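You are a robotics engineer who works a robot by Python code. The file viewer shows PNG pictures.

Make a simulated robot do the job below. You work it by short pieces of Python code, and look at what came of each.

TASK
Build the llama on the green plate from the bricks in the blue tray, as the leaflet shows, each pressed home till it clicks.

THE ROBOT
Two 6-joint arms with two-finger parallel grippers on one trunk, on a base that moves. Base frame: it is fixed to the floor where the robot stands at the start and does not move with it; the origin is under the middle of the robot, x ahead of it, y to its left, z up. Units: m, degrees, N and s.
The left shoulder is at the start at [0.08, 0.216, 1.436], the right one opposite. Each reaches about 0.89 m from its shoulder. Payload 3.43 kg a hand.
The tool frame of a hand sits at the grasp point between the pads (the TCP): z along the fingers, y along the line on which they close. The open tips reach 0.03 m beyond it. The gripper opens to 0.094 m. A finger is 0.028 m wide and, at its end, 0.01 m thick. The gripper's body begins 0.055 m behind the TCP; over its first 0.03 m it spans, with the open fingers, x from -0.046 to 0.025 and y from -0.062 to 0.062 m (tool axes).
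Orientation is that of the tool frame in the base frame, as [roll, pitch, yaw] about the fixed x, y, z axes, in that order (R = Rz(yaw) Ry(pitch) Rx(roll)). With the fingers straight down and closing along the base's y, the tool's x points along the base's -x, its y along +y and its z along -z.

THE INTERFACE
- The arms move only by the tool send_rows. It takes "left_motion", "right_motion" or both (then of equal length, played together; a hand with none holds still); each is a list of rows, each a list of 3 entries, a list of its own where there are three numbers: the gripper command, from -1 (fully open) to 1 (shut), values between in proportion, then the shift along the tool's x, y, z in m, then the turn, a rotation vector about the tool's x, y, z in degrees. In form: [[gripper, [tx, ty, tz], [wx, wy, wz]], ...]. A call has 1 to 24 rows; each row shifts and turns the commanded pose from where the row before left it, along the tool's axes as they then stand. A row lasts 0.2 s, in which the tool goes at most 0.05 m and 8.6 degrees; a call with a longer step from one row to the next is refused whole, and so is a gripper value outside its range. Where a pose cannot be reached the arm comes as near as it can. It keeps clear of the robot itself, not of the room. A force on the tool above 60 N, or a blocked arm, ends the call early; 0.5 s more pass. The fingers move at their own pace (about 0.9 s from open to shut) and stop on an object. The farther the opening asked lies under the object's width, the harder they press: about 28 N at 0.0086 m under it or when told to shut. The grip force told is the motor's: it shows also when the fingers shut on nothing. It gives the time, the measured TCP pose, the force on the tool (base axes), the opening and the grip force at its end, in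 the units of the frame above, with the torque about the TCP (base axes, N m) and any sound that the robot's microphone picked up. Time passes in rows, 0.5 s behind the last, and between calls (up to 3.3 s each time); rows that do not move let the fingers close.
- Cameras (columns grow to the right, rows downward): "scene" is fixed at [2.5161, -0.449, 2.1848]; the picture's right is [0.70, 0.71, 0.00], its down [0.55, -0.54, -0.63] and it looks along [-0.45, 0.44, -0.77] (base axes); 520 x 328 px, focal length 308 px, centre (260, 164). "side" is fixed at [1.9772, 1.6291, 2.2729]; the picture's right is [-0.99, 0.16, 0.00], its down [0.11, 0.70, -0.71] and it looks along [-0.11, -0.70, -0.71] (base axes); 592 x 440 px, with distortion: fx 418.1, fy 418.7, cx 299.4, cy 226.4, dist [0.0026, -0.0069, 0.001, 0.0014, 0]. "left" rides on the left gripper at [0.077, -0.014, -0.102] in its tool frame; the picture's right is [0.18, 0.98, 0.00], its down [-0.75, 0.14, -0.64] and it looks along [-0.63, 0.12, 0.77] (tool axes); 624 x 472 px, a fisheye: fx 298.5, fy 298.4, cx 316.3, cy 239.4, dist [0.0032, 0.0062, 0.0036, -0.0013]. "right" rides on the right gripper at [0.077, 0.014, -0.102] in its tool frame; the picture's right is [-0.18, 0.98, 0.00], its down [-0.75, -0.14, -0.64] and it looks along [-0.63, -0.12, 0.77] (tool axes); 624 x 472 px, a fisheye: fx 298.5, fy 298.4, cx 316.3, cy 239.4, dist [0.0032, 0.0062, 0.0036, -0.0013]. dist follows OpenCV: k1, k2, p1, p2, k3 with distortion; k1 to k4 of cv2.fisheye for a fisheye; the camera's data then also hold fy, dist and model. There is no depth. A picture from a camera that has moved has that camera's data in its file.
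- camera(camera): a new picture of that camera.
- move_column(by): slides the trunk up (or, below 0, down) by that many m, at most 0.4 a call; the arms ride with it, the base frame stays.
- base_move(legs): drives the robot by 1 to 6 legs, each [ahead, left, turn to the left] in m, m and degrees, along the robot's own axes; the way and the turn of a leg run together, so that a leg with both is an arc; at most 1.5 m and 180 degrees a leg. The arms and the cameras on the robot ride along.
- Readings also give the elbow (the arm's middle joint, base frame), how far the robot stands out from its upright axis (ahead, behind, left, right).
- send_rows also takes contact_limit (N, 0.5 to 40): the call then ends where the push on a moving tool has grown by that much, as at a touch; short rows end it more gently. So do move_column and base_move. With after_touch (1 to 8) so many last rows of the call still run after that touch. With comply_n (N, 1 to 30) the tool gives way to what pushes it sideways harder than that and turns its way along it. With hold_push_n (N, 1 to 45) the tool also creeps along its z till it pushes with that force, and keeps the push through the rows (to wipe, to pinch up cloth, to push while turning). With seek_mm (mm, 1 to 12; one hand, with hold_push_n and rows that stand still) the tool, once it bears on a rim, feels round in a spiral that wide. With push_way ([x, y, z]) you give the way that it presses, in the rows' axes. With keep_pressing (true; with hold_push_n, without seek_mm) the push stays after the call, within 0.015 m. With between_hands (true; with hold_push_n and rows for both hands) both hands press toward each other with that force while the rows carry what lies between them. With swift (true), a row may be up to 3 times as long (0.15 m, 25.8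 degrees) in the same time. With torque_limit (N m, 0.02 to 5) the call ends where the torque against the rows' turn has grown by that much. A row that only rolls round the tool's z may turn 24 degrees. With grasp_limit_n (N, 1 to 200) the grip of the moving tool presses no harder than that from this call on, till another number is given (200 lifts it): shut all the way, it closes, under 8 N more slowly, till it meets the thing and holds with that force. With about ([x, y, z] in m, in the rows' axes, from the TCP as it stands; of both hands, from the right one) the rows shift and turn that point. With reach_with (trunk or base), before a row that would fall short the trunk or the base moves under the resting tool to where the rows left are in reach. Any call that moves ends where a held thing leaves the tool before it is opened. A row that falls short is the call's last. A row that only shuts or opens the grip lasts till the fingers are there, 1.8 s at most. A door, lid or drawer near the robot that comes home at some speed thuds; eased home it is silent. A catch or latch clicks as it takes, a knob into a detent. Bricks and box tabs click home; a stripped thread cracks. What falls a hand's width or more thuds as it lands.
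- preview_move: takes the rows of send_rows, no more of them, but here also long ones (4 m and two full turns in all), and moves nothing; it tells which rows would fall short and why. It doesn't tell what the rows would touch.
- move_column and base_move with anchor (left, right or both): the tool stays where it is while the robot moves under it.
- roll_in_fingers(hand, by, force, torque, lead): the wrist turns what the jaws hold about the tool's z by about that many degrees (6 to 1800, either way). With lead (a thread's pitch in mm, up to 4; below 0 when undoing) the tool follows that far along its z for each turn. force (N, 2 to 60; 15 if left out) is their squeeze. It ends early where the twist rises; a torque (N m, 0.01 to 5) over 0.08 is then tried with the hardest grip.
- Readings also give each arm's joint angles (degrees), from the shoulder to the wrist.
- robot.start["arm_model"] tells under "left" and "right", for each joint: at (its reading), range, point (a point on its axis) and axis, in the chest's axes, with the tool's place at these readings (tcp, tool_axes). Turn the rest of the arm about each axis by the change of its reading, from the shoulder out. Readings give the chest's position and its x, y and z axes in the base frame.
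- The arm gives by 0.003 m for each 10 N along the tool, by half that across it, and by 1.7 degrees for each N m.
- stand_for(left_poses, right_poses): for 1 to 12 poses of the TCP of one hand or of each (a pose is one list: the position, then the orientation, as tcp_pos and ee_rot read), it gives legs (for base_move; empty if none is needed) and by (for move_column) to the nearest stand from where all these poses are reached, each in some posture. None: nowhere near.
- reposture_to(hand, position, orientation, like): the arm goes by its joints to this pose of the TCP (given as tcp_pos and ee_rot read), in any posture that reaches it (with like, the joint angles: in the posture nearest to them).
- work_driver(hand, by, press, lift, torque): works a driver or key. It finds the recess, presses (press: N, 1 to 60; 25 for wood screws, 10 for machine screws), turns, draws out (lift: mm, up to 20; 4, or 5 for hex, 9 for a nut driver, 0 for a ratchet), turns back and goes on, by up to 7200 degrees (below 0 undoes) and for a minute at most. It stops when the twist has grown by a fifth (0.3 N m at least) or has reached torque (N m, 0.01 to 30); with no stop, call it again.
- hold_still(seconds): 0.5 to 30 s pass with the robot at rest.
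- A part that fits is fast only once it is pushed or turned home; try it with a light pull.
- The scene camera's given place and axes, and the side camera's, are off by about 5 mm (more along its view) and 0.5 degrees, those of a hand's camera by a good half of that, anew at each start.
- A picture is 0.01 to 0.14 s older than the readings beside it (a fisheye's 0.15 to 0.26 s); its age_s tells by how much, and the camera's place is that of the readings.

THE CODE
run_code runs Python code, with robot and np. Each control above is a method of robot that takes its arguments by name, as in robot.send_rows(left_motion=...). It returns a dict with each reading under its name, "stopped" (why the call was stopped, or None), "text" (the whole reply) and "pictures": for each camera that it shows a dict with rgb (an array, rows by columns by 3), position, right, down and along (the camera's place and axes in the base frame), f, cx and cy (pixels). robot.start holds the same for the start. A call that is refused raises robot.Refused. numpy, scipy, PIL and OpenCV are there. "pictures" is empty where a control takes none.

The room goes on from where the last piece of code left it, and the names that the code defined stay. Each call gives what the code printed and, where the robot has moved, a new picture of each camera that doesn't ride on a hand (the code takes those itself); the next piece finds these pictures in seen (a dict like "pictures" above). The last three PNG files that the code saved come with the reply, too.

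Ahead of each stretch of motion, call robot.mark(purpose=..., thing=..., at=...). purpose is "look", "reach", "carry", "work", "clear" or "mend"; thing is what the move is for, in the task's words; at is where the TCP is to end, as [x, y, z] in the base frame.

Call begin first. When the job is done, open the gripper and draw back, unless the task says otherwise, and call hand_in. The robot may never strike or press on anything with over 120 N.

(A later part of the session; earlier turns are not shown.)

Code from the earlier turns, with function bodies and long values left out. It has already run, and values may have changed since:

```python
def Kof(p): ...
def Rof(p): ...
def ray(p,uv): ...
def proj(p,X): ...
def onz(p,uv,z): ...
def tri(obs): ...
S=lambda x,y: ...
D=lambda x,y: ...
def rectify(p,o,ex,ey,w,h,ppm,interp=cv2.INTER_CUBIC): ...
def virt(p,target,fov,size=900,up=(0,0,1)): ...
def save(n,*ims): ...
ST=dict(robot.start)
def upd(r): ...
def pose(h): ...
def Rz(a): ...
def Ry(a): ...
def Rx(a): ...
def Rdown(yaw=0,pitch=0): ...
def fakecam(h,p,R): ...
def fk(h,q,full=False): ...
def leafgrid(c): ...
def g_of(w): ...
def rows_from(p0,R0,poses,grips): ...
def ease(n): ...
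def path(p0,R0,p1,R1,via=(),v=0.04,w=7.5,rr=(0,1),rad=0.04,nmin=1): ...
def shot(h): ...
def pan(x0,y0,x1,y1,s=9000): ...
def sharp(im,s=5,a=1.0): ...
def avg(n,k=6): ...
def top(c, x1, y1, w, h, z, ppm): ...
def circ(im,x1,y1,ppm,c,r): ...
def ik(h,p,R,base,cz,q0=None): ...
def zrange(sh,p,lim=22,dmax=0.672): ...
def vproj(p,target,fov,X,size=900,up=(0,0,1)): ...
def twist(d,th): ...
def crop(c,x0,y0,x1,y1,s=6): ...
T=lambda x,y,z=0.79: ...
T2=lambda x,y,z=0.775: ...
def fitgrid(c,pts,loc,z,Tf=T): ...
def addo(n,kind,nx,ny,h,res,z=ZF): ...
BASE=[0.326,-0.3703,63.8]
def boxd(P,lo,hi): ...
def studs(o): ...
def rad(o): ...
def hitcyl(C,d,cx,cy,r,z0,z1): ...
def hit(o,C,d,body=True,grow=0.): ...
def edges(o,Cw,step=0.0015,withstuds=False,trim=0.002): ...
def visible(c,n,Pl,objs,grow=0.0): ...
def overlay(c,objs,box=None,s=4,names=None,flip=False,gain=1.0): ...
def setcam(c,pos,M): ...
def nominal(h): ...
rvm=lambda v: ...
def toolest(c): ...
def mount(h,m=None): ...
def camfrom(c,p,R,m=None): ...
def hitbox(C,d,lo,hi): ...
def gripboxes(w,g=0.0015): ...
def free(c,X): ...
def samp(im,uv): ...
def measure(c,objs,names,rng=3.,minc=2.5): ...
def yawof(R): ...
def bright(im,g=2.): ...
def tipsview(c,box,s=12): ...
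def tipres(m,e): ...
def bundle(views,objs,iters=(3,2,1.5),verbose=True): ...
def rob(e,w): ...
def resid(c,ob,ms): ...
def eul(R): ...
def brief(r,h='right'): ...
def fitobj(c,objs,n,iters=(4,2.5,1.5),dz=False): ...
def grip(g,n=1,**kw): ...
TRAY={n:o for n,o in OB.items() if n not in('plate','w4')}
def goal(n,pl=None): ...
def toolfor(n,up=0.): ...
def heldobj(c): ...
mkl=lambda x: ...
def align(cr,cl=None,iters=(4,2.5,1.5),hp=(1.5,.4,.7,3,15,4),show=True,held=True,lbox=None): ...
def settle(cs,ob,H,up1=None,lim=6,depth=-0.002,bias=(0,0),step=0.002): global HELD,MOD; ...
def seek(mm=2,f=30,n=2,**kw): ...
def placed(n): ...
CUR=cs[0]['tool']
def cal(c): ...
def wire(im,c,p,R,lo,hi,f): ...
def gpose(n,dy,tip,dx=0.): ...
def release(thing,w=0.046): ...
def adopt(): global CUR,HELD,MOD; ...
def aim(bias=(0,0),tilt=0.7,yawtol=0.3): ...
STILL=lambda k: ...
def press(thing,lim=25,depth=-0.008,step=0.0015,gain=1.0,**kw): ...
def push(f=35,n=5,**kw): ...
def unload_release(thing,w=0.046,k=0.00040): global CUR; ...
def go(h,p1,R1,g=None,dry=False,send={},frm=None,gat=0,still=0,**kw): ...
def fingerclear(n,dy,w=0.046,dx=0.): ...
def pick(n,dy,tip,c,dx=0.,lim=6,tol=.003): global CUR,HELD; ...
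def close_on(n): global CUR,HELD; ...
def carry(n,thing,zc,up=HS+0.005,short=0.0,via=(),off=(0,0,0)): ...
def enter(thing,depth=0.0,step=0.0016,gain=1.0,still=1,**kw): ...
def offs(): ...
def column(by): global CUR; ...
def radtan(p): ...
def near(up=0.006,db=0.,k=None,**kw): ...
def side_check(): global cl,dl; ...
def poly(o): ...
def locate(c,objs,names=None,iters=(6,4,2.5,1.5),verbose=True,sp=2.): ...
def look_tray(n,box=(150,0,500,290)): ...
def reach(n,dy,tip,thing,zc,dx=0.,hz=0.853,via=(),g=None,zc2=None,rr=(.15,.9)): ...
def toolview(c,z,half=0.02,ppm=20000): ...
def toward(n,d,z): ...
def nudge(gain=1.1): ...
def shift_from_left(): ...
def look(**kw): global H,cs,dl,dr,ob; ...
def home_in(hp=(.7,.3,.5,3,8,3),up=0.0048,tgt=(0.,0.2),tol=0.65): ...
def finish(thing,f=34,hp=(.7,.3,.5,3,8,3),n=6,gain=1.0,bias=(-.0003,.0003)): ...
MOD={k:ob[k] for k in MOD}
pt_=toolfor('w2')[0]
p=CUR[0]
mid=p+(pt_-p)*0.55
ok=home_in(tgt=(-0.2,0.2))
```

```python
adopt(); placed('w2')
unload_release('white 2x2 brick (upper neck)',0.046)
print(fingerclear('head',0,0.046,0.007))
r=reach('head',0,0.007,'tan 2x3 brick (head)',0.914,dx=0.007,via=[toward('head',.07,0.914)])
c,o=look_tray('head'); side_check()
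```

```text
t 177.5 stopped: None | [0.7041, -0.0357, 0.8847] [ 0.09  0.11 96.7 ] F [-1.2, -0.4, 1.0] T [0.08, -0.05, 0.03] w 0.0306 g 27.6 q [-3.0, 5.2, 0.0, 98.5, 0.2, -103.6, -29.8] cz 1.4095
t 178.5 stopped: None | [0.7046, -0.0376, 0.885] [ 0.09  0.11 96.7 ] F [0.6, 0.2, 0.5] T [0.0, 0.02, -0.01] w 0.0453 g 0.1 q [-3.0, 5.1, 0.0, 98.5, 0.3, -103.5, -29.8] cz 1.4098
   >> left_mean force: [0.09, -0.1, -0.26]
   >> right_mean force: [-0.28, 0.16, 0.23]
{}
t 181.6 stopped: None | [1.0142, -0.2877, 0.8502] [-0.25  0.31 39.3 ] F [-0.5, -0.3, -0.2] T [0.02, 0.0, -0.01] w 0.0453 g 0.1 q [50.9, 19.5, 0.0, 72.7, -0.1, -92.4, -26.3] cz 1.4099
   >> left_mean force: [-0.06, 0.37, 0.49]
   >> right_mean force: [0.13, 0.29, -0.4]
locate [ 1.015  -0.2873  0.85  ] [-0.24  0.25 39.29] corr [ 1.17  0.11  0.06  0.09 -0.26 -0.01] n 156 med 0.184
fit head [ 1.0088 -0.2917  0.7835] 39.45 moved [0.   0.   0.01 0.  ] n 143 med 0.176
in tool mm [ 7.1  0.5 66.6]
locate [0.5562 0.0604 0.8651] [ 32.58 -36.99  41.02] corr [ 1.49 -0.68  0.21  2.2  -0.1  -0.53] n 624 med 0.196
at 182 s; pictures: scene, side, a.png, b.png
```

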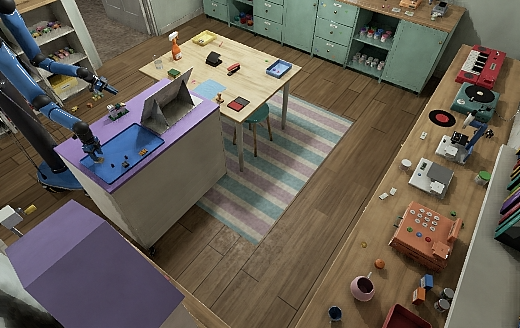

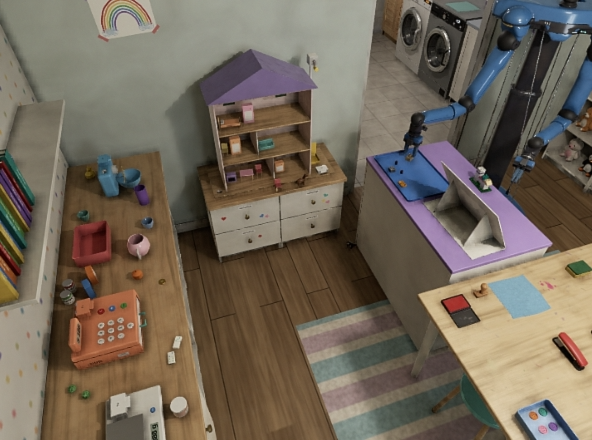

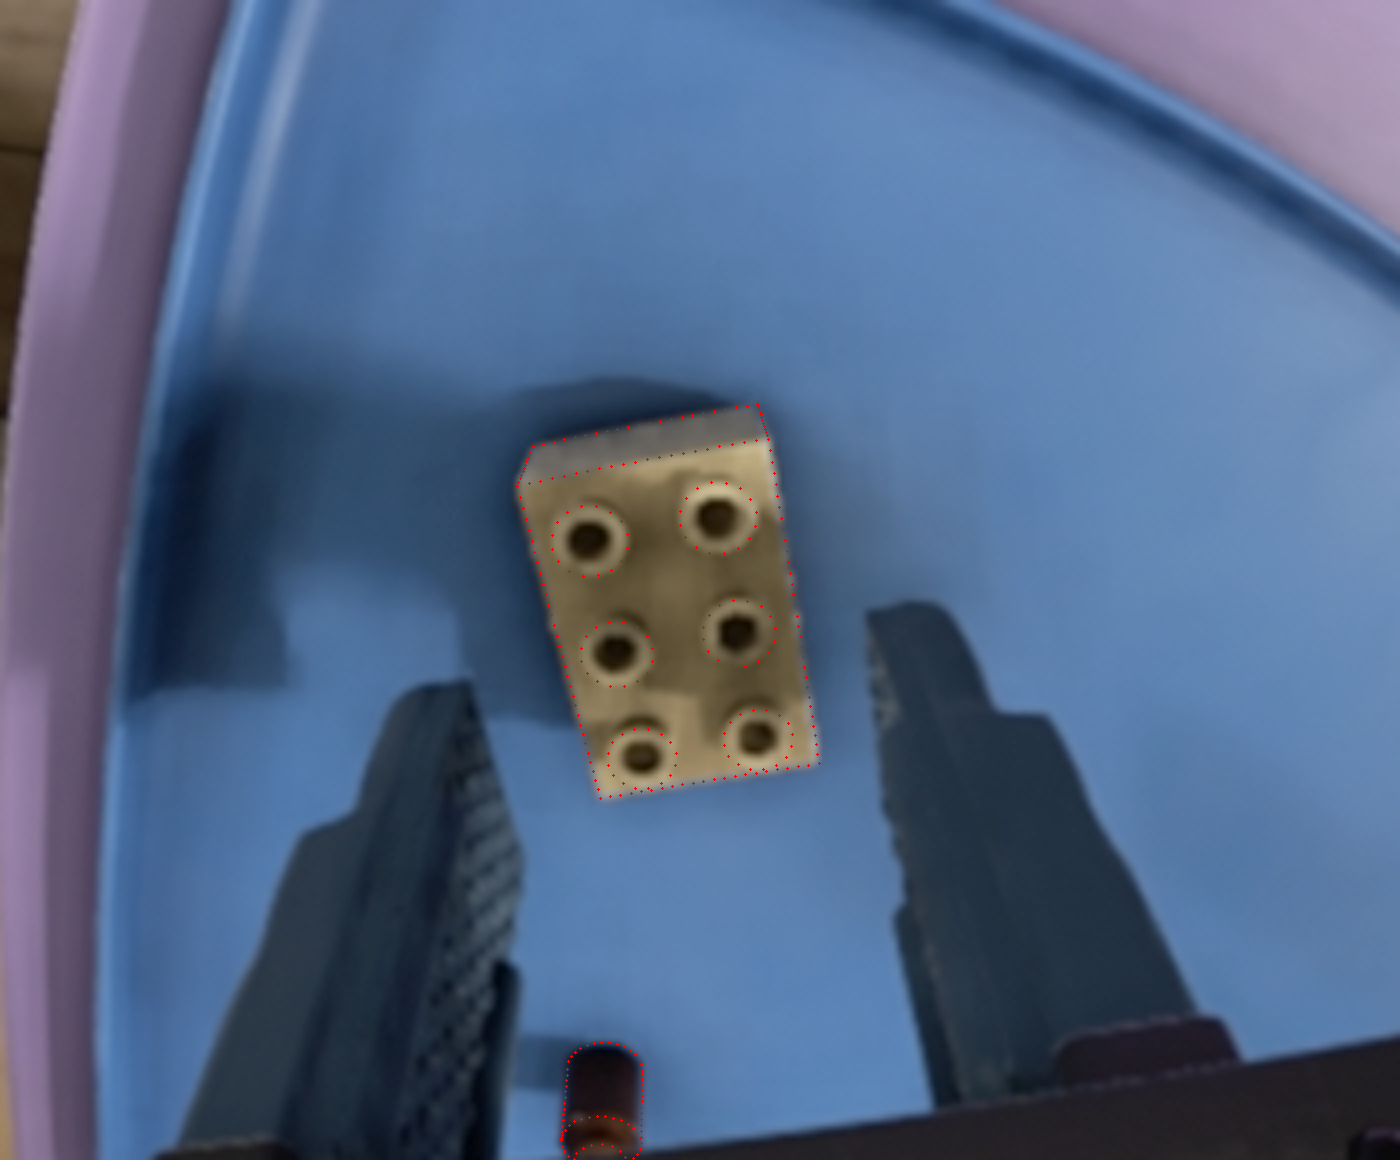

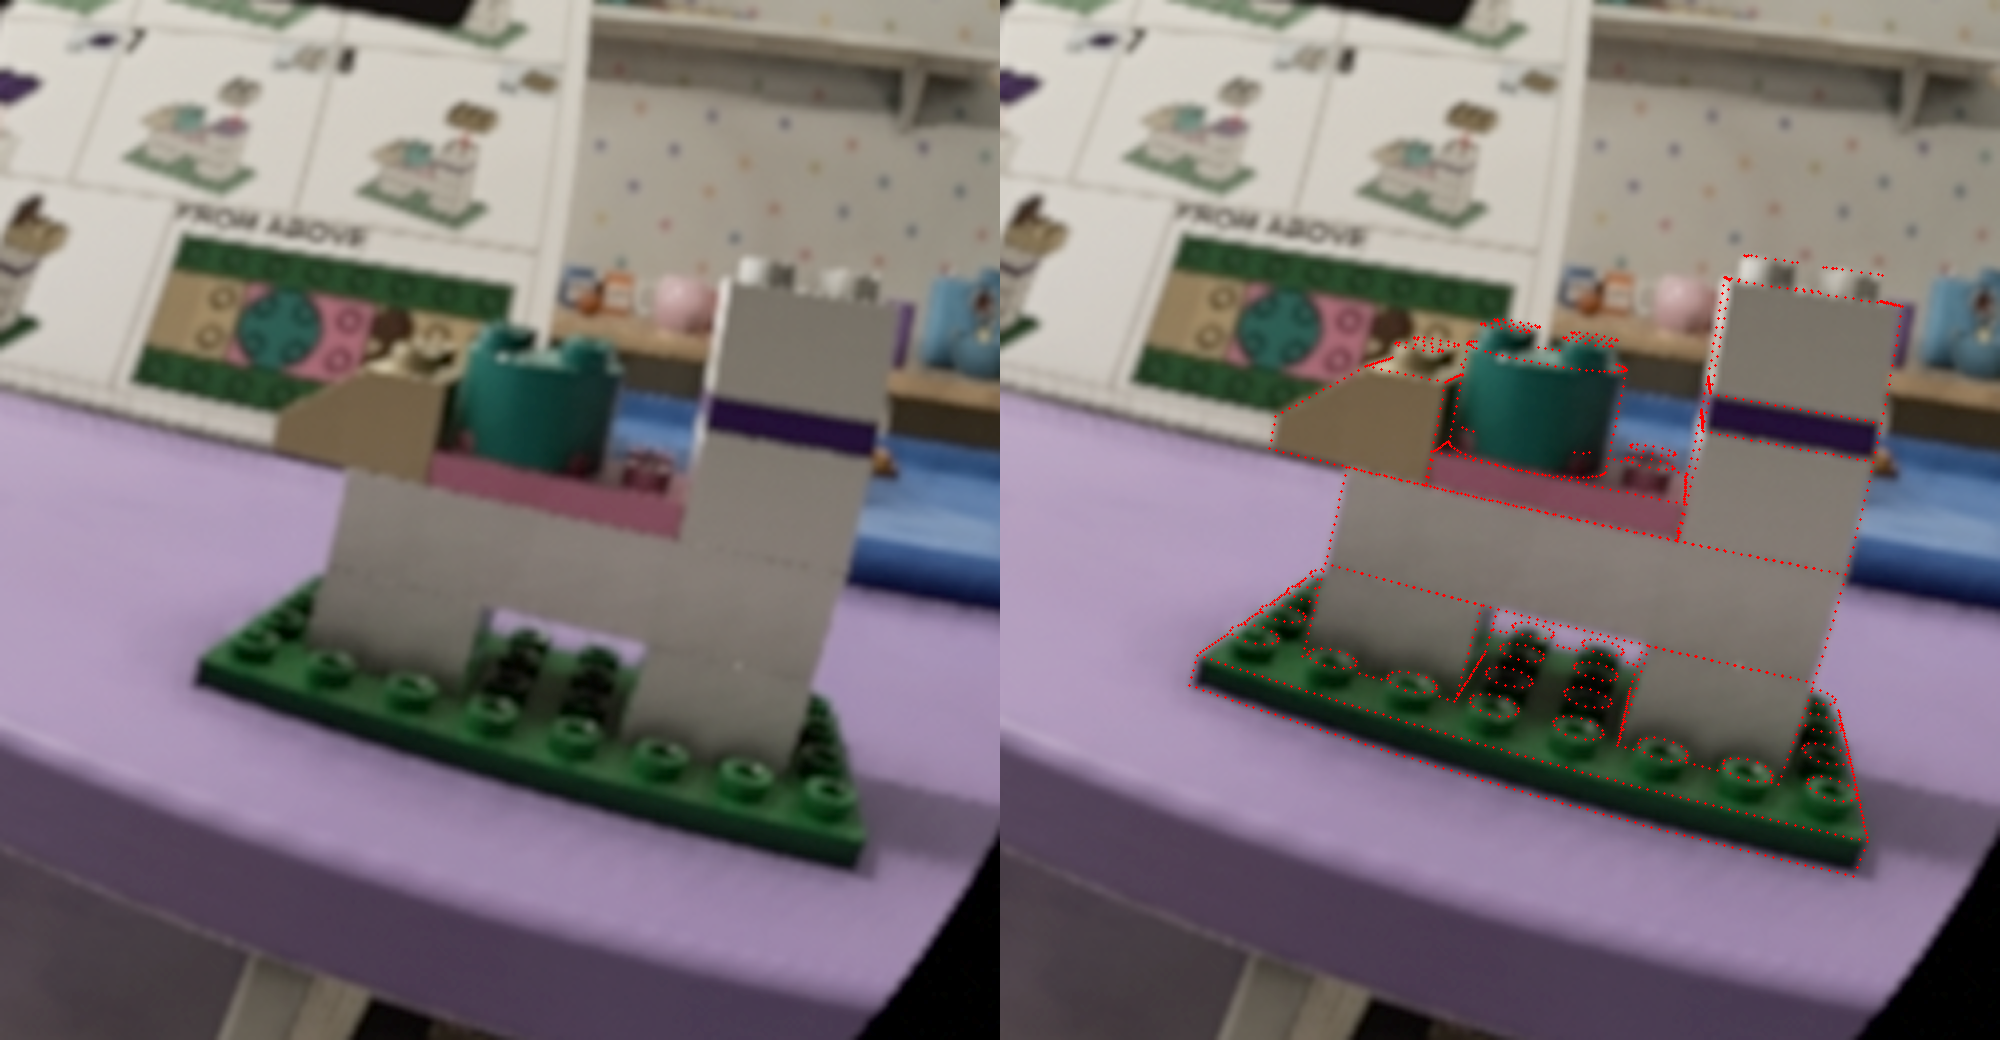

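```python
b=pick('head',0,0.007,c,dx=0.007)
if 0.029<ST['right_width']<0.033:
    pt_=toolfor('head')[0]; p=CUR[0]; print(pt_)
    mid=p+(pt_-p)*0.65; mid[2]=0.93
    r=carry('head','tan 2x3 brick (head)',0.872,up=0.011,via=[mid],off=(-0.0005,0.0008,0))
    LB=(10,40,260,300); look()
```

```text
t 183.2 stopped: None | [1.0137, -0.2881, 0.8216] [-0.  -0.  39.4] F [-0.4, -0.5, -1.2] T [0.04, -0.01, 0.02] w 0.0453 g 0.0 q [50.9, 19.6, 0.0, 67.1, 0.1, -86.6, -26.4] cz 1.4098
locate [ 1.0135 -0.2876  0.8224] [ 0.05 -0.08 39.39] corr [-0.05 -0.02  1.44 -0.17 -0.05  0.1 ] n 137 med 0.234
fit head [ 1.0088 -0.2917  0.7835] 39.42 moved [ 0.   -0.   -0.03 -0.  ] n 137 med 0.227
in tool mm [ 6.2 -0.2 38.9]
t 184.7 stopped: None | [1.0138, -0.2882, 0.8214] [-0.08 -0.06 39.4 ] F [-0.6, 0.5, -0.4] T [-0.02, 0.0, 0.0] w 0.0305 g 28.0 q [51.0, 19.6, 0.0, 67.0, 0.1, -86.5, -26.4] cz 1.4098
   >> left_mean force: [0.14, -0.06, -0.01]
   >> right_mean force: [-0.04, 0.04, 0.03]
locate: nothing seen
held [0.0063 0.     0.0373]
[ 0.7042 -0.0374  0.9073]
t 188.0 stopped: None | [0.7034, -0.0383, 0.9205] [ 0.01 -0.1  96.  ] F [0.5, 0.4, 0.0] T [-0.01, -0.01, -0.02] w 0.0305 g 28.1 q [-3.3, 5.9, 0.0, 103.8, -0.1, -109.5, -29.0] cz 1.4099
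   >> left_mean force: [-0.31, -0.24, 0.16]
   >> right_mean force: [-0.32, 0.36, 0.03]
tool [-0.33  0.12  0.29 -0.05 -0.35  0.09] left [ 0.71 -0.28  0.35  2.46 -0.28 -0.09] 
held [ 0.01 -0.14 -0.84 -1.06 -0.3   1.14] plate [-0.34  0.22  4.67]
{'plate': (61, 0.09), 'w1': (47, 0.2), 'body': (49, 0.66), 'slope': (41, 0.21), 'teal': (7, 0.8), 'w3': (16, 1.57), 'head': (96, 0.12)}
{'plate': (205, 0.21), 'w4': (34, 0.25), 'w1': (15, 0.2), 'body': (100, 0.19), 'pink': (78, 0.19), 'slope': (57, 0.38), 'teal': (42, 0.41), 'w3': (37, 0.08), 'purple': (41, 0.06), 'w2': (50, 0.09), 'head': (17, 0.16)}
offset in plate frame mm [ 1.12 -0.61 14.16] rot deg [ 0.13  0.04 -0.42]
at 188 s; pictures: scene, side, a.png
```

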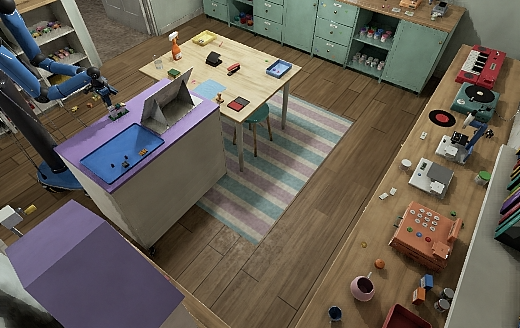

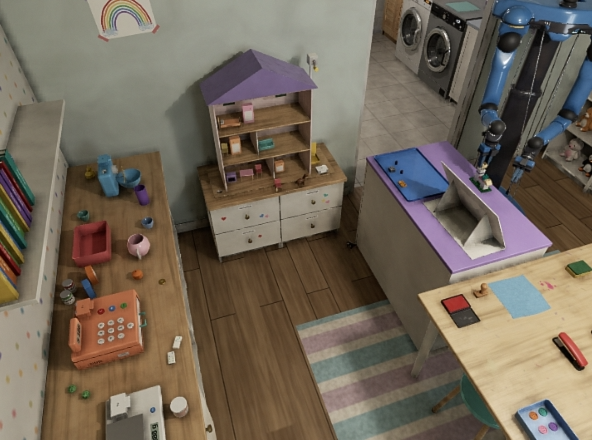

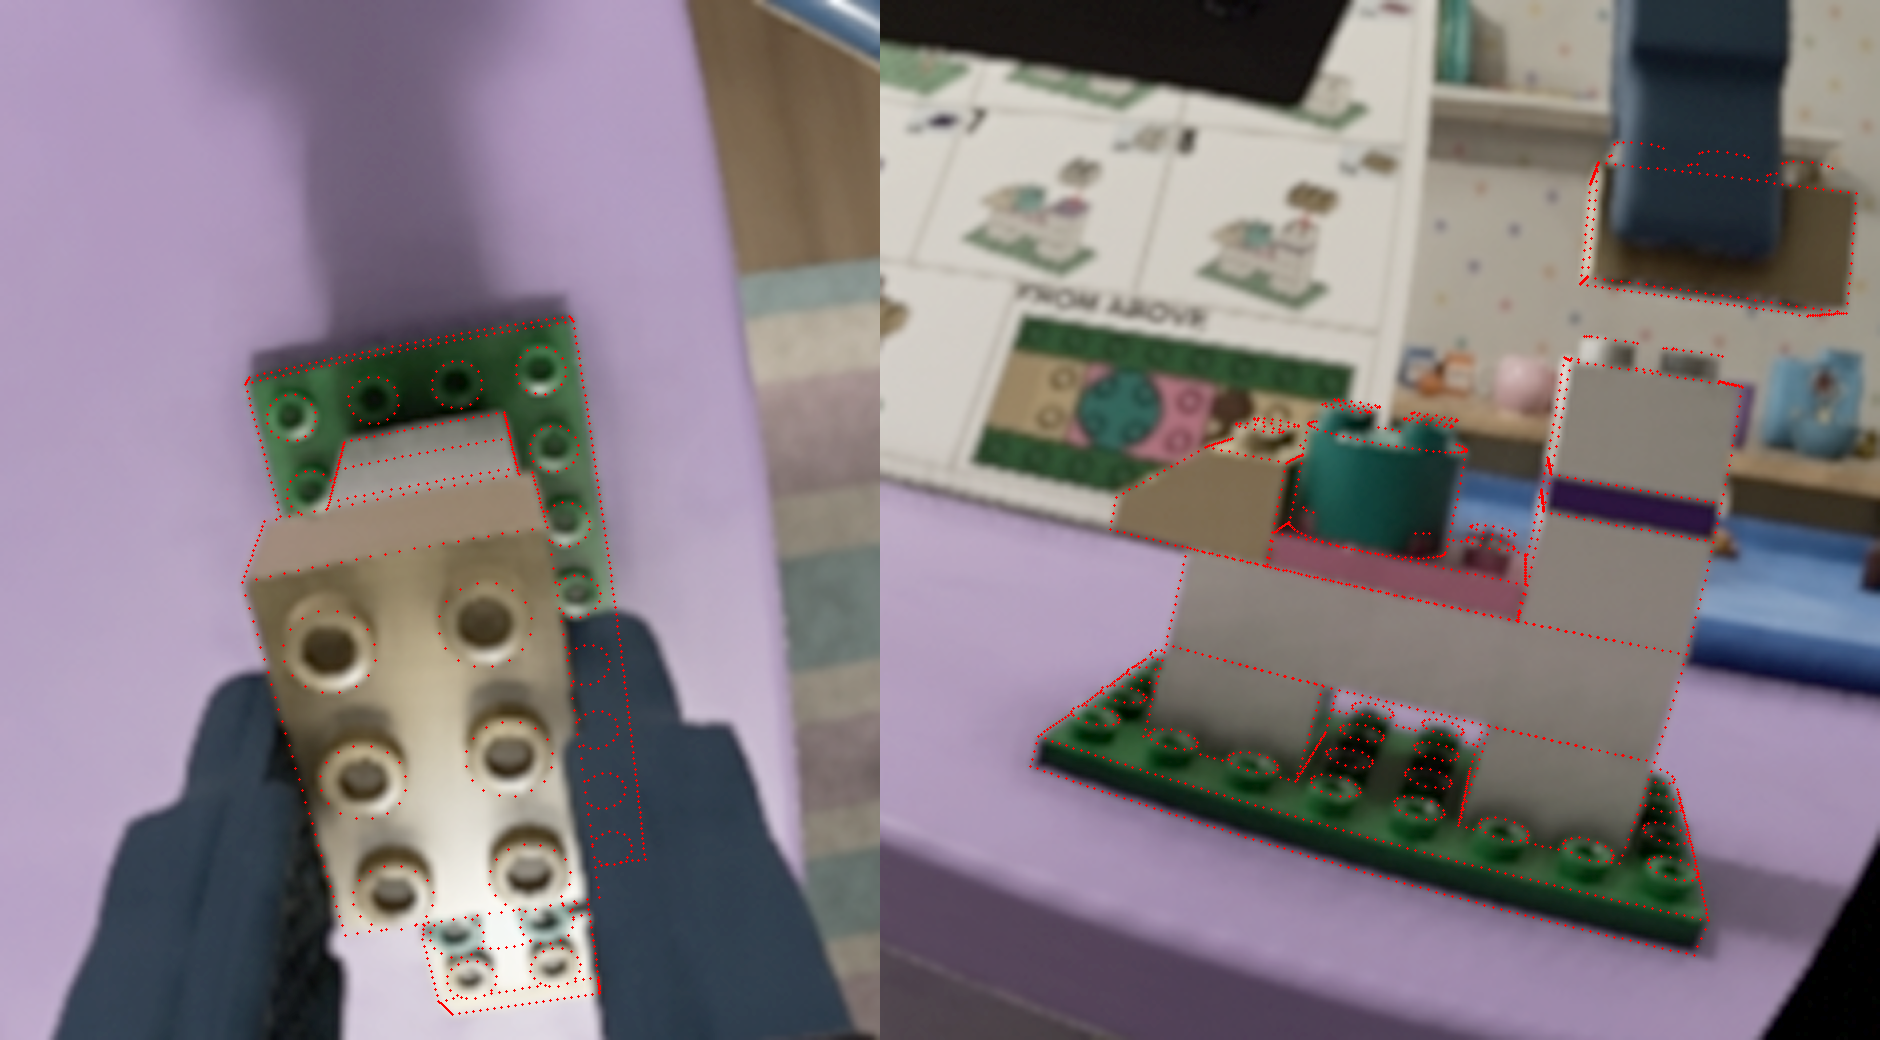

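```python
near(0.006,bias=(0.0006,0.0),tilt=1.2,yawtol=.6); look(hp=(.7,.3,.5,3,8,3))
```

```text
need rad,tan mm 0.75 -0.28
t 188.9 stopped: None | [0.7054, -0.0388, 0.9121] [ 0.01 -0.1  96.  ] F [-0.3, -0.3, -0.2] T [0.02, -0.02, -0.03] w 0.0305 g 28.0 q [-3.1, 5.6, 0.0, 102.6, -0.1, -108.1, -29.2] cz 1.4098
   >> left_mean force: [-0.02, -0.23, 0.01]
   >> right_mean force: [-0.01, 0.1, -0.35]
tool [-0.41  0.12 -0.08 -0.3  -0.3   0.37] left [ 0.85 -0.27  0.16  2.11 -0.25 -0.47] 
held [ 0.07  0.01 -0.   -0.72  2.52  0.39] plate [-0.24  0.29 -1.1 ]
{'plate': (58, 0.15), 'w1': (48, 0.13), 'body': (29, 0.65), 'slope': (38, 0.25), 'teal': (13, 0.67), 'head': (96, 0.12)}
{'plate': (205, 0.25), 'w4': (39, 0.32), 'w1': (16, 0.15), 'body': (109, 0.24), 'pink': (79, 0.23), 'slope': (57, 0.39), 'teal': (41, 0.43), 'w3': (39, 0.09), 'purple': (41, 0.07), 'w2': (51, 0.12), 'head': (27, 0.73)}
offset in plate frame mm [1.59 0.57 5.73] rot deg [ 0.03 -0.15 -0.37]
at 189 s; pictures: scene, side, a.png
```

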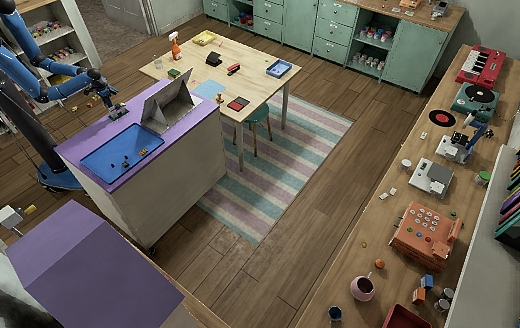

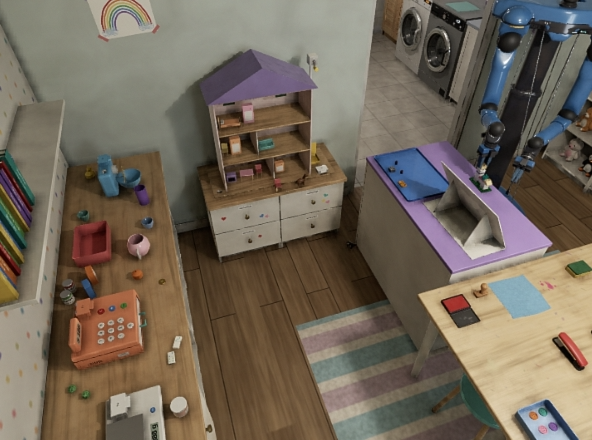

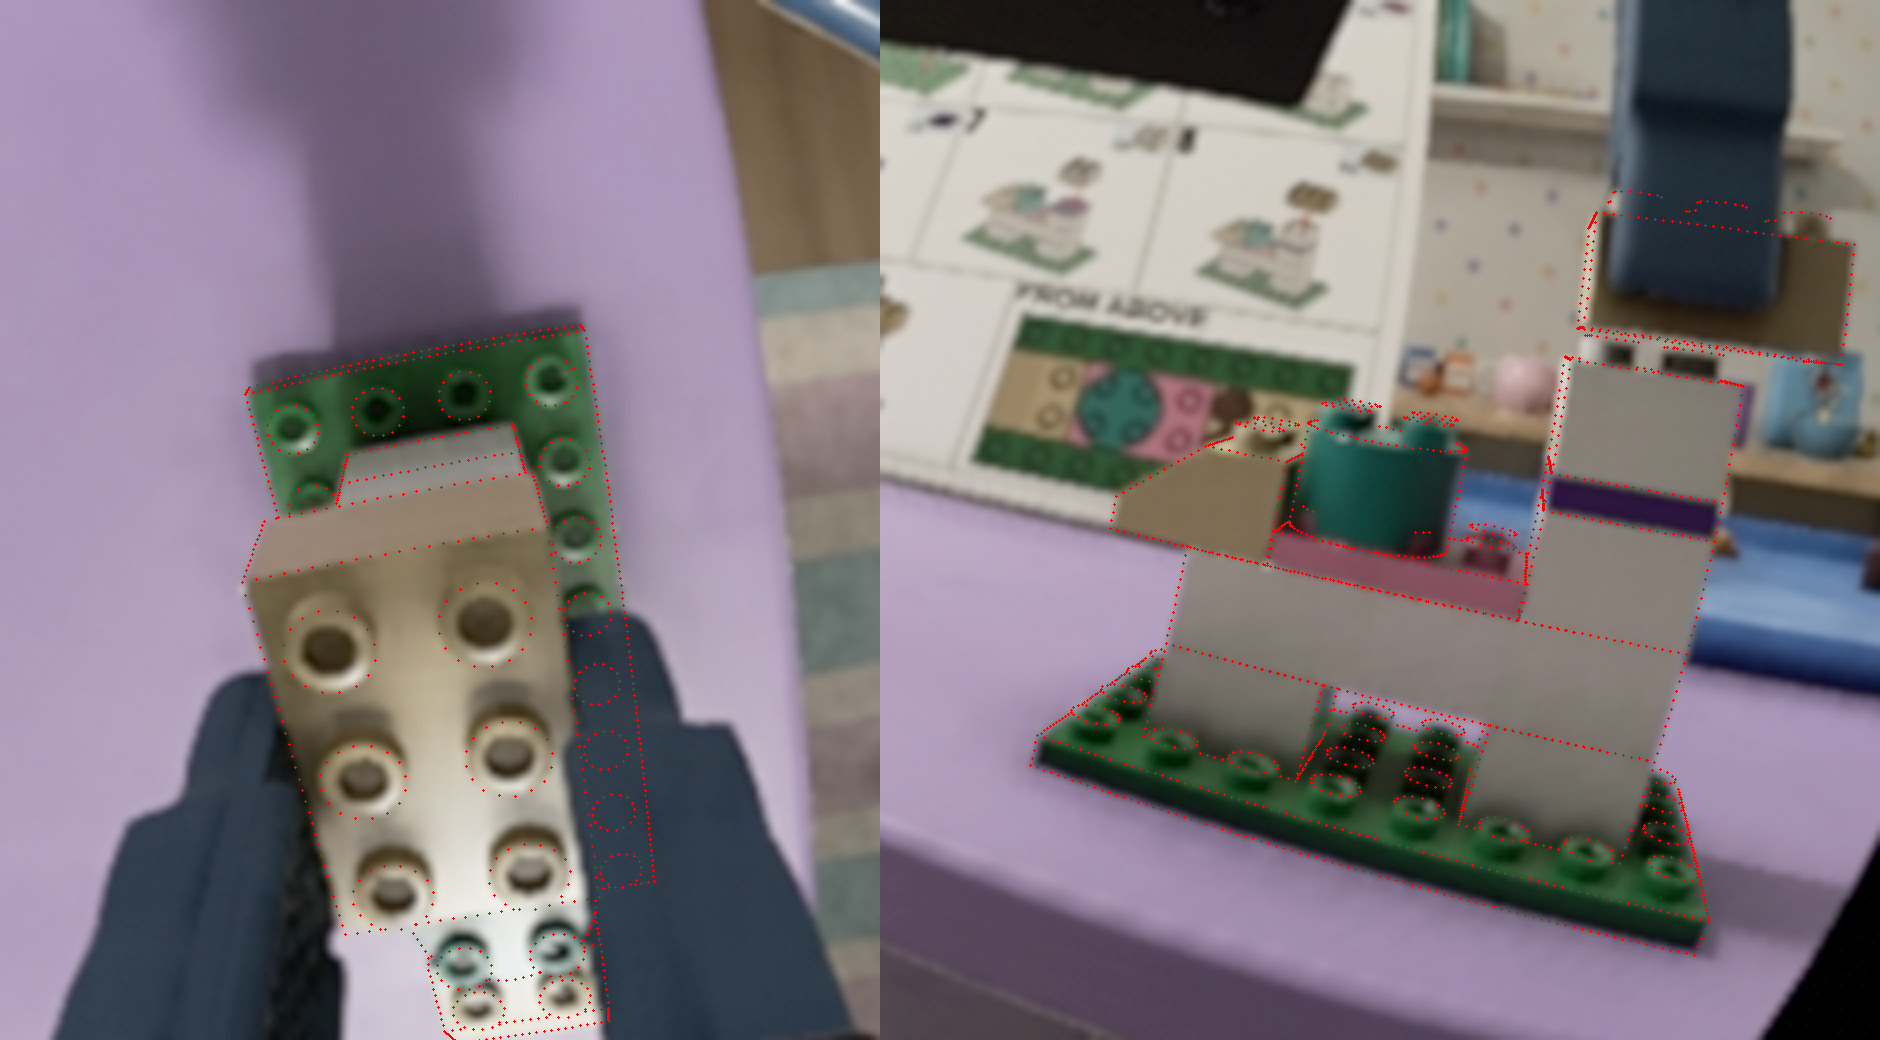

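```python
near(0.0048,bias=(0.0001,0.0002),tilt=1.2,yawtol=.8); look(hp=(.7,.3,.5,3,8,3))
if np.hypot(*(offs()[:2]-[-.25,.2]))<0.7:
    r=finish('tan 2x3 brick (head)',f=34,gain=0.7)
```

```text
need rad,tan mm 1.12 1.05
t 190.2 stopped: None | [0.7042, -0.0363, 0.9111] [ 0.01 -0.1  96.  ] F [-0.4, 0.5, -1.2] T [-0.04, -0.02, 0.02] w 0.0305 g 28.1 q [-3.4, 5.8, 0.0, 102.3, -0.1, -107.9, -29.0] cz 1.4098
   >> left_mean force: [-0.19, -0.18, -0.06]
   >> right_mean force: [0.26, 0.31, 0.09]
tool [-0.52  0.07 -0.08 -0.3  -0.54  0.41] left [ 1.02 -0.15  0.25  2.33 -0.39 -0.41] 
held [ 0.03  0.02 -0.18 -0.59 -1.58  0.55] plate [ 0.31  0.17 -0.38]
{'plate': (60, 0.11), 'w1': (48, 0.14), 'body': (35, 0.51), 'slope': (41, 0.27), 'teal': (14, 0.56), 'head': (95, 0.12)}
{'plate': (205, 0.24), 'w4': (36, 0.27), 'w1': (19, 0.27), 'body': (113, 0.23), 'pink': (77, 0.17), 'slope': (56, 0.35), 'teal': (43, 0.39), 'w3': (43, 0.21), 'purple': (41, 0.09), 'w2': (51, 0.1), 'head': (47, 0.6)}
offset in plate frame mm [-0.21 -0.4   4.95] rot deg [ 0.04 -0.07 -0.38]
t 191.5 stopped: None | [0.7042, -0.0358, 0.9092] [ 0.12 -0.19 96.  ] F [0.5, -0.8, 7.7] T [-0.07, 0.03, -0.02] w 0.0305 g 28.3 q [-3.3, 5.9, 0.0, 101.6, -0.1, -107.3, -29.0] cz 1.4095
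tool [-0.68 -0.22  0.1  -1.01 -0.27  0.31] left [ 1.38  0.37 -0.04  2.37 -0.39  0.31] 
held [ 0.06  0.01  0.01 -0.75  2.45 -0.16] plate [  0.05   0.75 -10.95]
{'plate': (60, 0.12), 'w1': (48, 0.2), 'body': (33, 0.37), 'slope': (39, 0.32), 'teal': (14, 0.59), 'head': (96, 0.13)}
{'plate': (204, 0.25), 'w4': (45, 0.28), 'w1': (21, 0.23), 'body': (117, 0.2), 'pink': (64, 0.11), 'slope': (55, 0.36), 'teal': (42, 0.3), 'w3': (47, 0.17), 'purple': (41, 0.07), 'w2': (51, 0.16), 'head': (44, 0.36)}
offset in plate frame mm [-0.3   0.26  2.87] rot deg [ 0.04 -0.11  0.23]
t 192.9 stopped: None | [0.7046, -0.0361, 0.9045] [ 0.55 -0.44 96.1 ] F [0.7, -5.4, 33.8] T [-0.24, 0.09, 0.04] w 0.0305 g 28.7 q [-3.3, 6.0, 0.0, 100.5, -0.2, -106.1, -29.1] cz 1.4092
   >> left_mean force: [-0.12, 0.2, 0.17]
   >> right_mean force: [0.54, -3.37, 25.02]
   >> heard: click
tool [-0.75  0.1   0.49 -0.23  0.12  0.08] left [ 1.42 -0.2  -0.2   1.33 -0.32  0.29] 
held [ 0.08  0.01 -0.75 -1.52  4.97  0.65] plate [ 0.91 -0.11  0.2 ]
{'plate': (58, 0.1), 'w1': (48, 0.19), 'body': (29, 0.49), 'slope': (20, 0.43), 'teal': (16, 0.45), 'head': (95, 0.15)}
{'plate': (206, 0.24), 'w4': (42, 0.23), 'w1': (16, 0.17), 'body': (105, 0.19), 'pink': (64, 0.15), 'slope': (55, 0.45), 'teal': (43, 0.35), 'w3': (40, 0.13), 'purple': (41, 0.08), 'w2': (51, 0.1), 'head': (50, 0.57)}
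offset in plate frame mm [-0.32  0.2  -0.37] rot deg [ 0.24 -0.09  0.23]
at 193 s; pictures: scene, side, a.png
```

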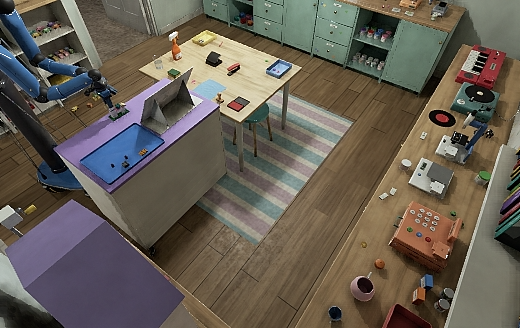

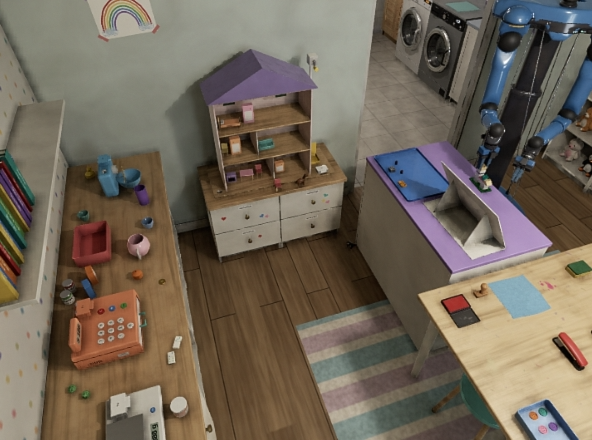

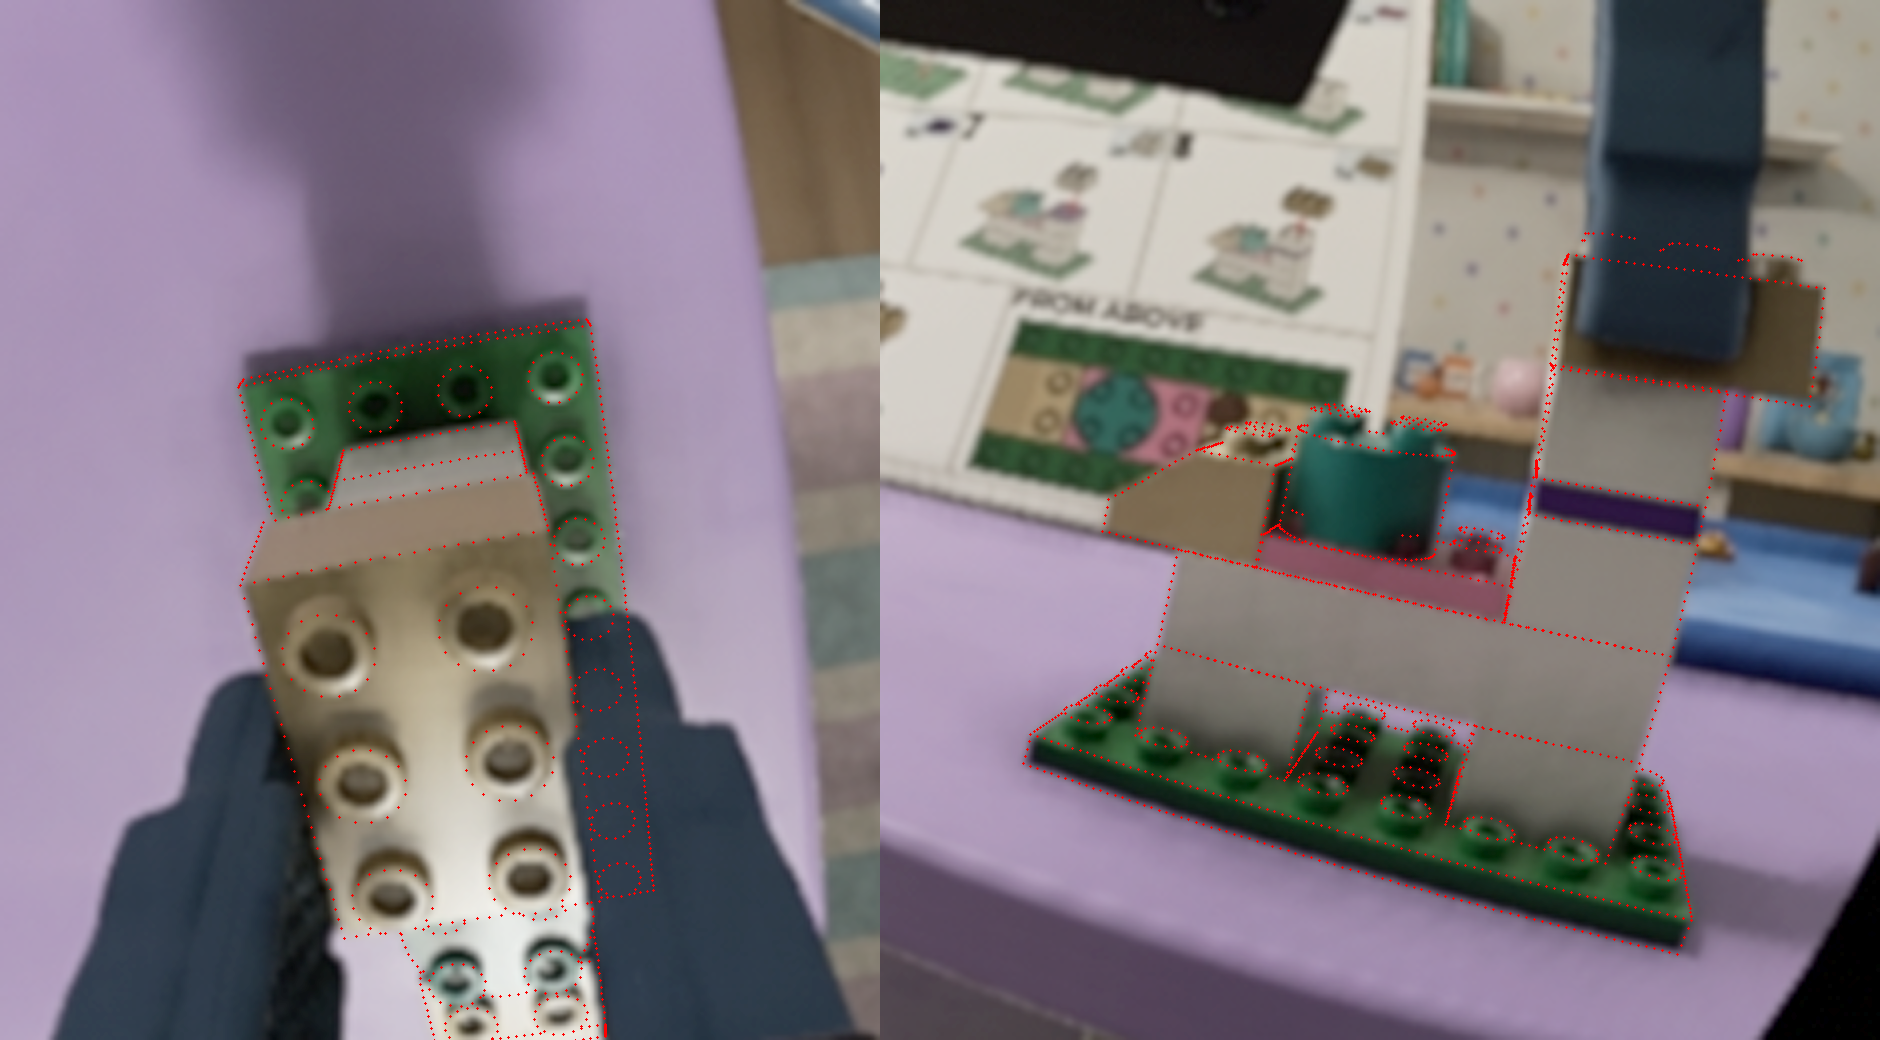

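```python
adopt(); placed('head')
print(MOD['plate']['p'],yawof(MOD['plate']['R']), yawof(TRAY['grey']['R']))
for n in('e1','e2'):
    for dy in(-10,6,20,35,50):
        print(n,dy,fingerclear(n,dy,0.030,0.0),fingerclear(n,dy,0.030,0.006))
print(ST['left_joint angles'],ST['right_joint angles'])
print([j['range'] for j in robot.start['arm_model']['right']['joints']] if 'joints' in robot.start['arm_model']['right'] else robot.start['arm_model']['right'])
```

```text
[ 0.7013 -0.0026  0.7804] -84.27377717241221 6.000260365660128
e1 -10 {'grey': 18.8} {'grey': 12.8}
e1 6 {'grey': 14.1} {'grey': 8.1}
e1 20 {'grey': 8.2} {'grey': 2.3}
e1 35 {'grey': 5.1} {'grey': 1.5}
e1 50 {'grey': 7.8} {'grey': 3.2}
e2 -10 {'grey': 20.7} {'grey': 17.9}
e2 6 {'grey': 23.0} {'grey': 18.3}
e2 20 {'grey': 28.2} {'grey': 22.8}
e2 35 {} {'grey': 28.9}
e2 50 {} {}
[-33.0, -5.9, 0.0, 94.1, -12.5, -40.2, 16.4] [-3.3, 6.0, 0.0, 100.5, -0.2, -106.1, -29.1]
{'at': [10.36, 22.95, 0.0, 88.88, 0.0, -111.83, -10.36], 'range': [[-107.0, 107.0], [-66.0, 124.0], [0.0, 0.0], [2.0, 147.0], [-164.0, 164.0], [-115.0, 115.0], [-172.0, 172.0]], 'point': [[0.0796, -0.2156, 0.1021], [0.0796, -0.2156, 0.0002], [0.1213, -0.2232, -0.0999], [0.2522, -0.2471, -0.319], [0.3586, -0.2666, -0.3156], [0.5557, -0.3026, -0.2352], [0.5558, -0.3026, -0.3052]], 'axis': [[0.0003, 0.0, -1.0], [-0.1798, -0.9837, 0.0], [0.0, 0.0, 0.0], [-0.1798, -0.9837, 0.0], [0.9131, -0.1669, 0.3721], [-0.1798, -0.9837, 0.0], [0.0002, -0.0001, -1.0]], 'slides': [False, False, False, False, False, False, False], 'tcp': [0.5558, -0.3026, -0.4402], 'tool_axes': [[-1.0, 0.0, -0.0002], [0.0, 1.0, -0.0001], [0.0002, -0.0001, -1.0]]}
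at 193 s; pictures: none, as the robot has not moved
```

```python
for n,dx in(('e1',0),('e2',-0.006)):
    pg,Rg=gpose(n,6,0.0075,dx)
    for cz,z in((1.409,0.92),(1.409,0.89),(1.409,0.853),(1.38,pg[2]),(1.36,pg[2]),(1.34,pg[2])):
        print(n,cz,round(z,3),ik('right',np.r_[pg[:2],z],Rg,BASE,cz,[50,25,0,50,0,-80,10]))
pl_,Rl=pose('left')
for cz in(1.34,1.42): print(cz,ik('left',pl_,Rl,BASE,cz,ST['left_joint angles']))
for n in('e1','e2'):
    q=goal(n)[0]
    for cz,z in((1.409,0.945),(1.42,0.955)):
        print(n,cz,z,ik('right',np.r_[q[:2]-[0.006*(n=='e2'),0],z],Rdown(6),BASE,cz,[0,5,0,100,0,-105,60]))
```

```text
e1 1.409 0.92 (array([ 41.2524,  43.1469,   0.    ,  45.3674,  -0.0047, -88.5226,  16.9171]), np.float64(6.800646886226976e-10))
e1 1.409 0.89 (array([ 41.2528,  45.1853,   0.    ,  36.0145,  -0.0047, -81.2082,  16.9173]), np.float64(3.3431055648866734e-13))
e1 1.409 0.853 (array([ 41.2534,  53.3543,   0.    ,  12.4803,  -0.0051, -65.2068,  16.9182]), np.float64(2.6762470975304735))
e1 1.38 0.821 (array([ 41.2534,  53.0954,   0.    ,  12.4802,  -0.0051, -64.6886,  16.9181]), np.float64(3.7764757645390654))
e1 1.36 0.821 (array([ 41.2531,  48.4046,   0.    ,  25.9133,  -0.0048, -74.3263,  16.9176]), np.float64(6.003013316525513e-12))
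e1 1.34 0.821 (array([ 41.2528,  45.1905,   0.    ,  35.9956,  -0.0047, -81.1943,  16.9173]), np.float64(1.6455157040292177e-13))
e2 1.409 0.92 (array([ 49.5186,  35.4943,   0.    ,  59.2276,  -0.0064, -94.7285,   8.6268]), np.float64(5.21181711734079e-13))
e2 1.409 0.89 (array([ 49.5191,  36.0719,   0.    ,  52.8132,  -0.0064, -88.8917,   8.6269]), np.float64(1.2864656722429005e-13))
e2 1.409 0.853 (array([ 49.5198,  38.1761,   0.    ,  42.2527,  -0.0065, -80.4354,   8.6272]), np.float64(2.8275330165501515e-13))
e2 1.38 0.821 (array([ 49.5198,  38.4569,   0.    ,  41.1691,  -0.0065, -79.6326,   8.6273]), np.float64(4.1867217166543e-13))
e2 1.36 0.821 (array([ 49.5195,  36.9605,   0.    ,  47.5836,  -0.0064, -84.5507,   8.6271]), np.float64(2.001991429862461e-13))
e2 1.34 0.821 (array([ 49.5191,  36.0736,   0.    ,  52.8015,  -0.0064, -88.8816,   8.6269]), np.float64(1.6872002170104236e-13))
1.34 (array([-32.9414,  -6.9682,   0.    , 107.9758, -10.0294, -52.5392,  12.8591]), np.float64(6.022247289725419e-12))
1.42 (array([-32.9441,  -6.3511,   0.    ,  92.977 , -12.8511, -38.4372,  16.8542]), np.float64(2.457218161307929e-12))
e1 1.409 0.945 (array([  -3.1043,    9.1742,    0.    ,  104.2958,    0.0083, -113.4825,   60.9076]), np.float64(2.1108160938655666e-13))
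e1 1.42 0.955 (array([  -3.1043,    9.1288,    0.    ,  104.1679,    0.0083, -113.3093,   60.9076]), np.float64(3.1923669385666866e-13))
e2 1.409 0.945 (array([  -5.9699,    7.7323,    0.    ,  106.1621,    0.0092, -113.9069,   63.7737]), np.float64(4.630670625000436e-13))
e2 1.42 0.955 (array([  -5.9699,    7.6858,    0.    ,  106.0341,    0.0092, -113.7323,   63.7736]), np.float64(6.952778504874375e-13))
at 193 s; pictures: none, as the robot has not moved
```

```python
unload_release('tan 2x3 brick (head)',0.046)
r=reach('e1',6,0.0075,'brown round 1x1 brick (first ear)',0.934,hz=0.92,zc2=0.926,via=[toward('e1',.07,0.935)],g=g_of(0.032))
column(-0.066); r=upd(robot.send_rows(right_motion=STILL(1))) if False else None
c,o=look_tray('e1'); side_check()
```

```text
t 193.6 stopped: None | [0.7038, -0.0351, 0.9056] [ 0.23 -0.28 96.  ] F [0.7, -0.8, 3.6] T [0.03, -0.08, -0.02] w 0.0305 g 27.9 q [-3.5, 5.8, 0.0, 101.2, -0.2, -106.7, -28.8] cz 1.4095
t 194.4 stopped: None | [0.7044, -0.0351, 0.9064] [ 0.23 -0.28 96.5 ] F [0.0, 0.2, -0.1] T [-0.01, 0.0, -0.01] w 0.0454 g 0.0 q [-3.3, 5.7, 0.0, 101.4, -0.2, -106.8, -29.4] cz 1.4099
t 198.5 stopped: None | [1.0996, -0.1686, 0.9143] [-0.14  0.39  5.4 ] F [0.4, -0.4, 0.4] T [0.02, 0.0, -0.01] w 0.0315 g 0.2 q [41.5, 43.4, 0.0, 44.0, 0.0, -87.7, 16.9] cz 1.4099
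   >> left_mean force: [-0.07, -0.16, 0.01]
   >> right_mean force: [0.34, 0.33, -0.24]
t 200.2 stopped: None | [1.1005, -0.1698, 0.8493] [-0.14  0.39  5.4 ] F [-0.3, -0.3, -0.8] T [0.0, 0.02, 0.0] w 0.0315 g 0.0 q [41.5, 43.3, 0.0, 44.1, 0.0, -87.7, 16.9] cz 1.344
locate [ 1.0997 -0.1692  0.8484] [-0.11  0.31  5.45] corr [ 0.18  0.07 -0.94  0.07 -0.35  0.18] n 221 med 0.176
fit e1 [ 1.1009 -0.1672  0.7835] -0.37 moved [ 0.13 -0.01  0.    0.  ] n 40 med 0.777
in tool mm [-1.7  2.  64.9]
locate [0.556  0.0613 0.8651] [ 32.52 -36.97  41.  ] corr [ 0.91 -0.36 -0.49  1.23 -0.41 -0.57] n 677 med 0.191
at 200 s; pictures: scene, side, a.png, b.png
```

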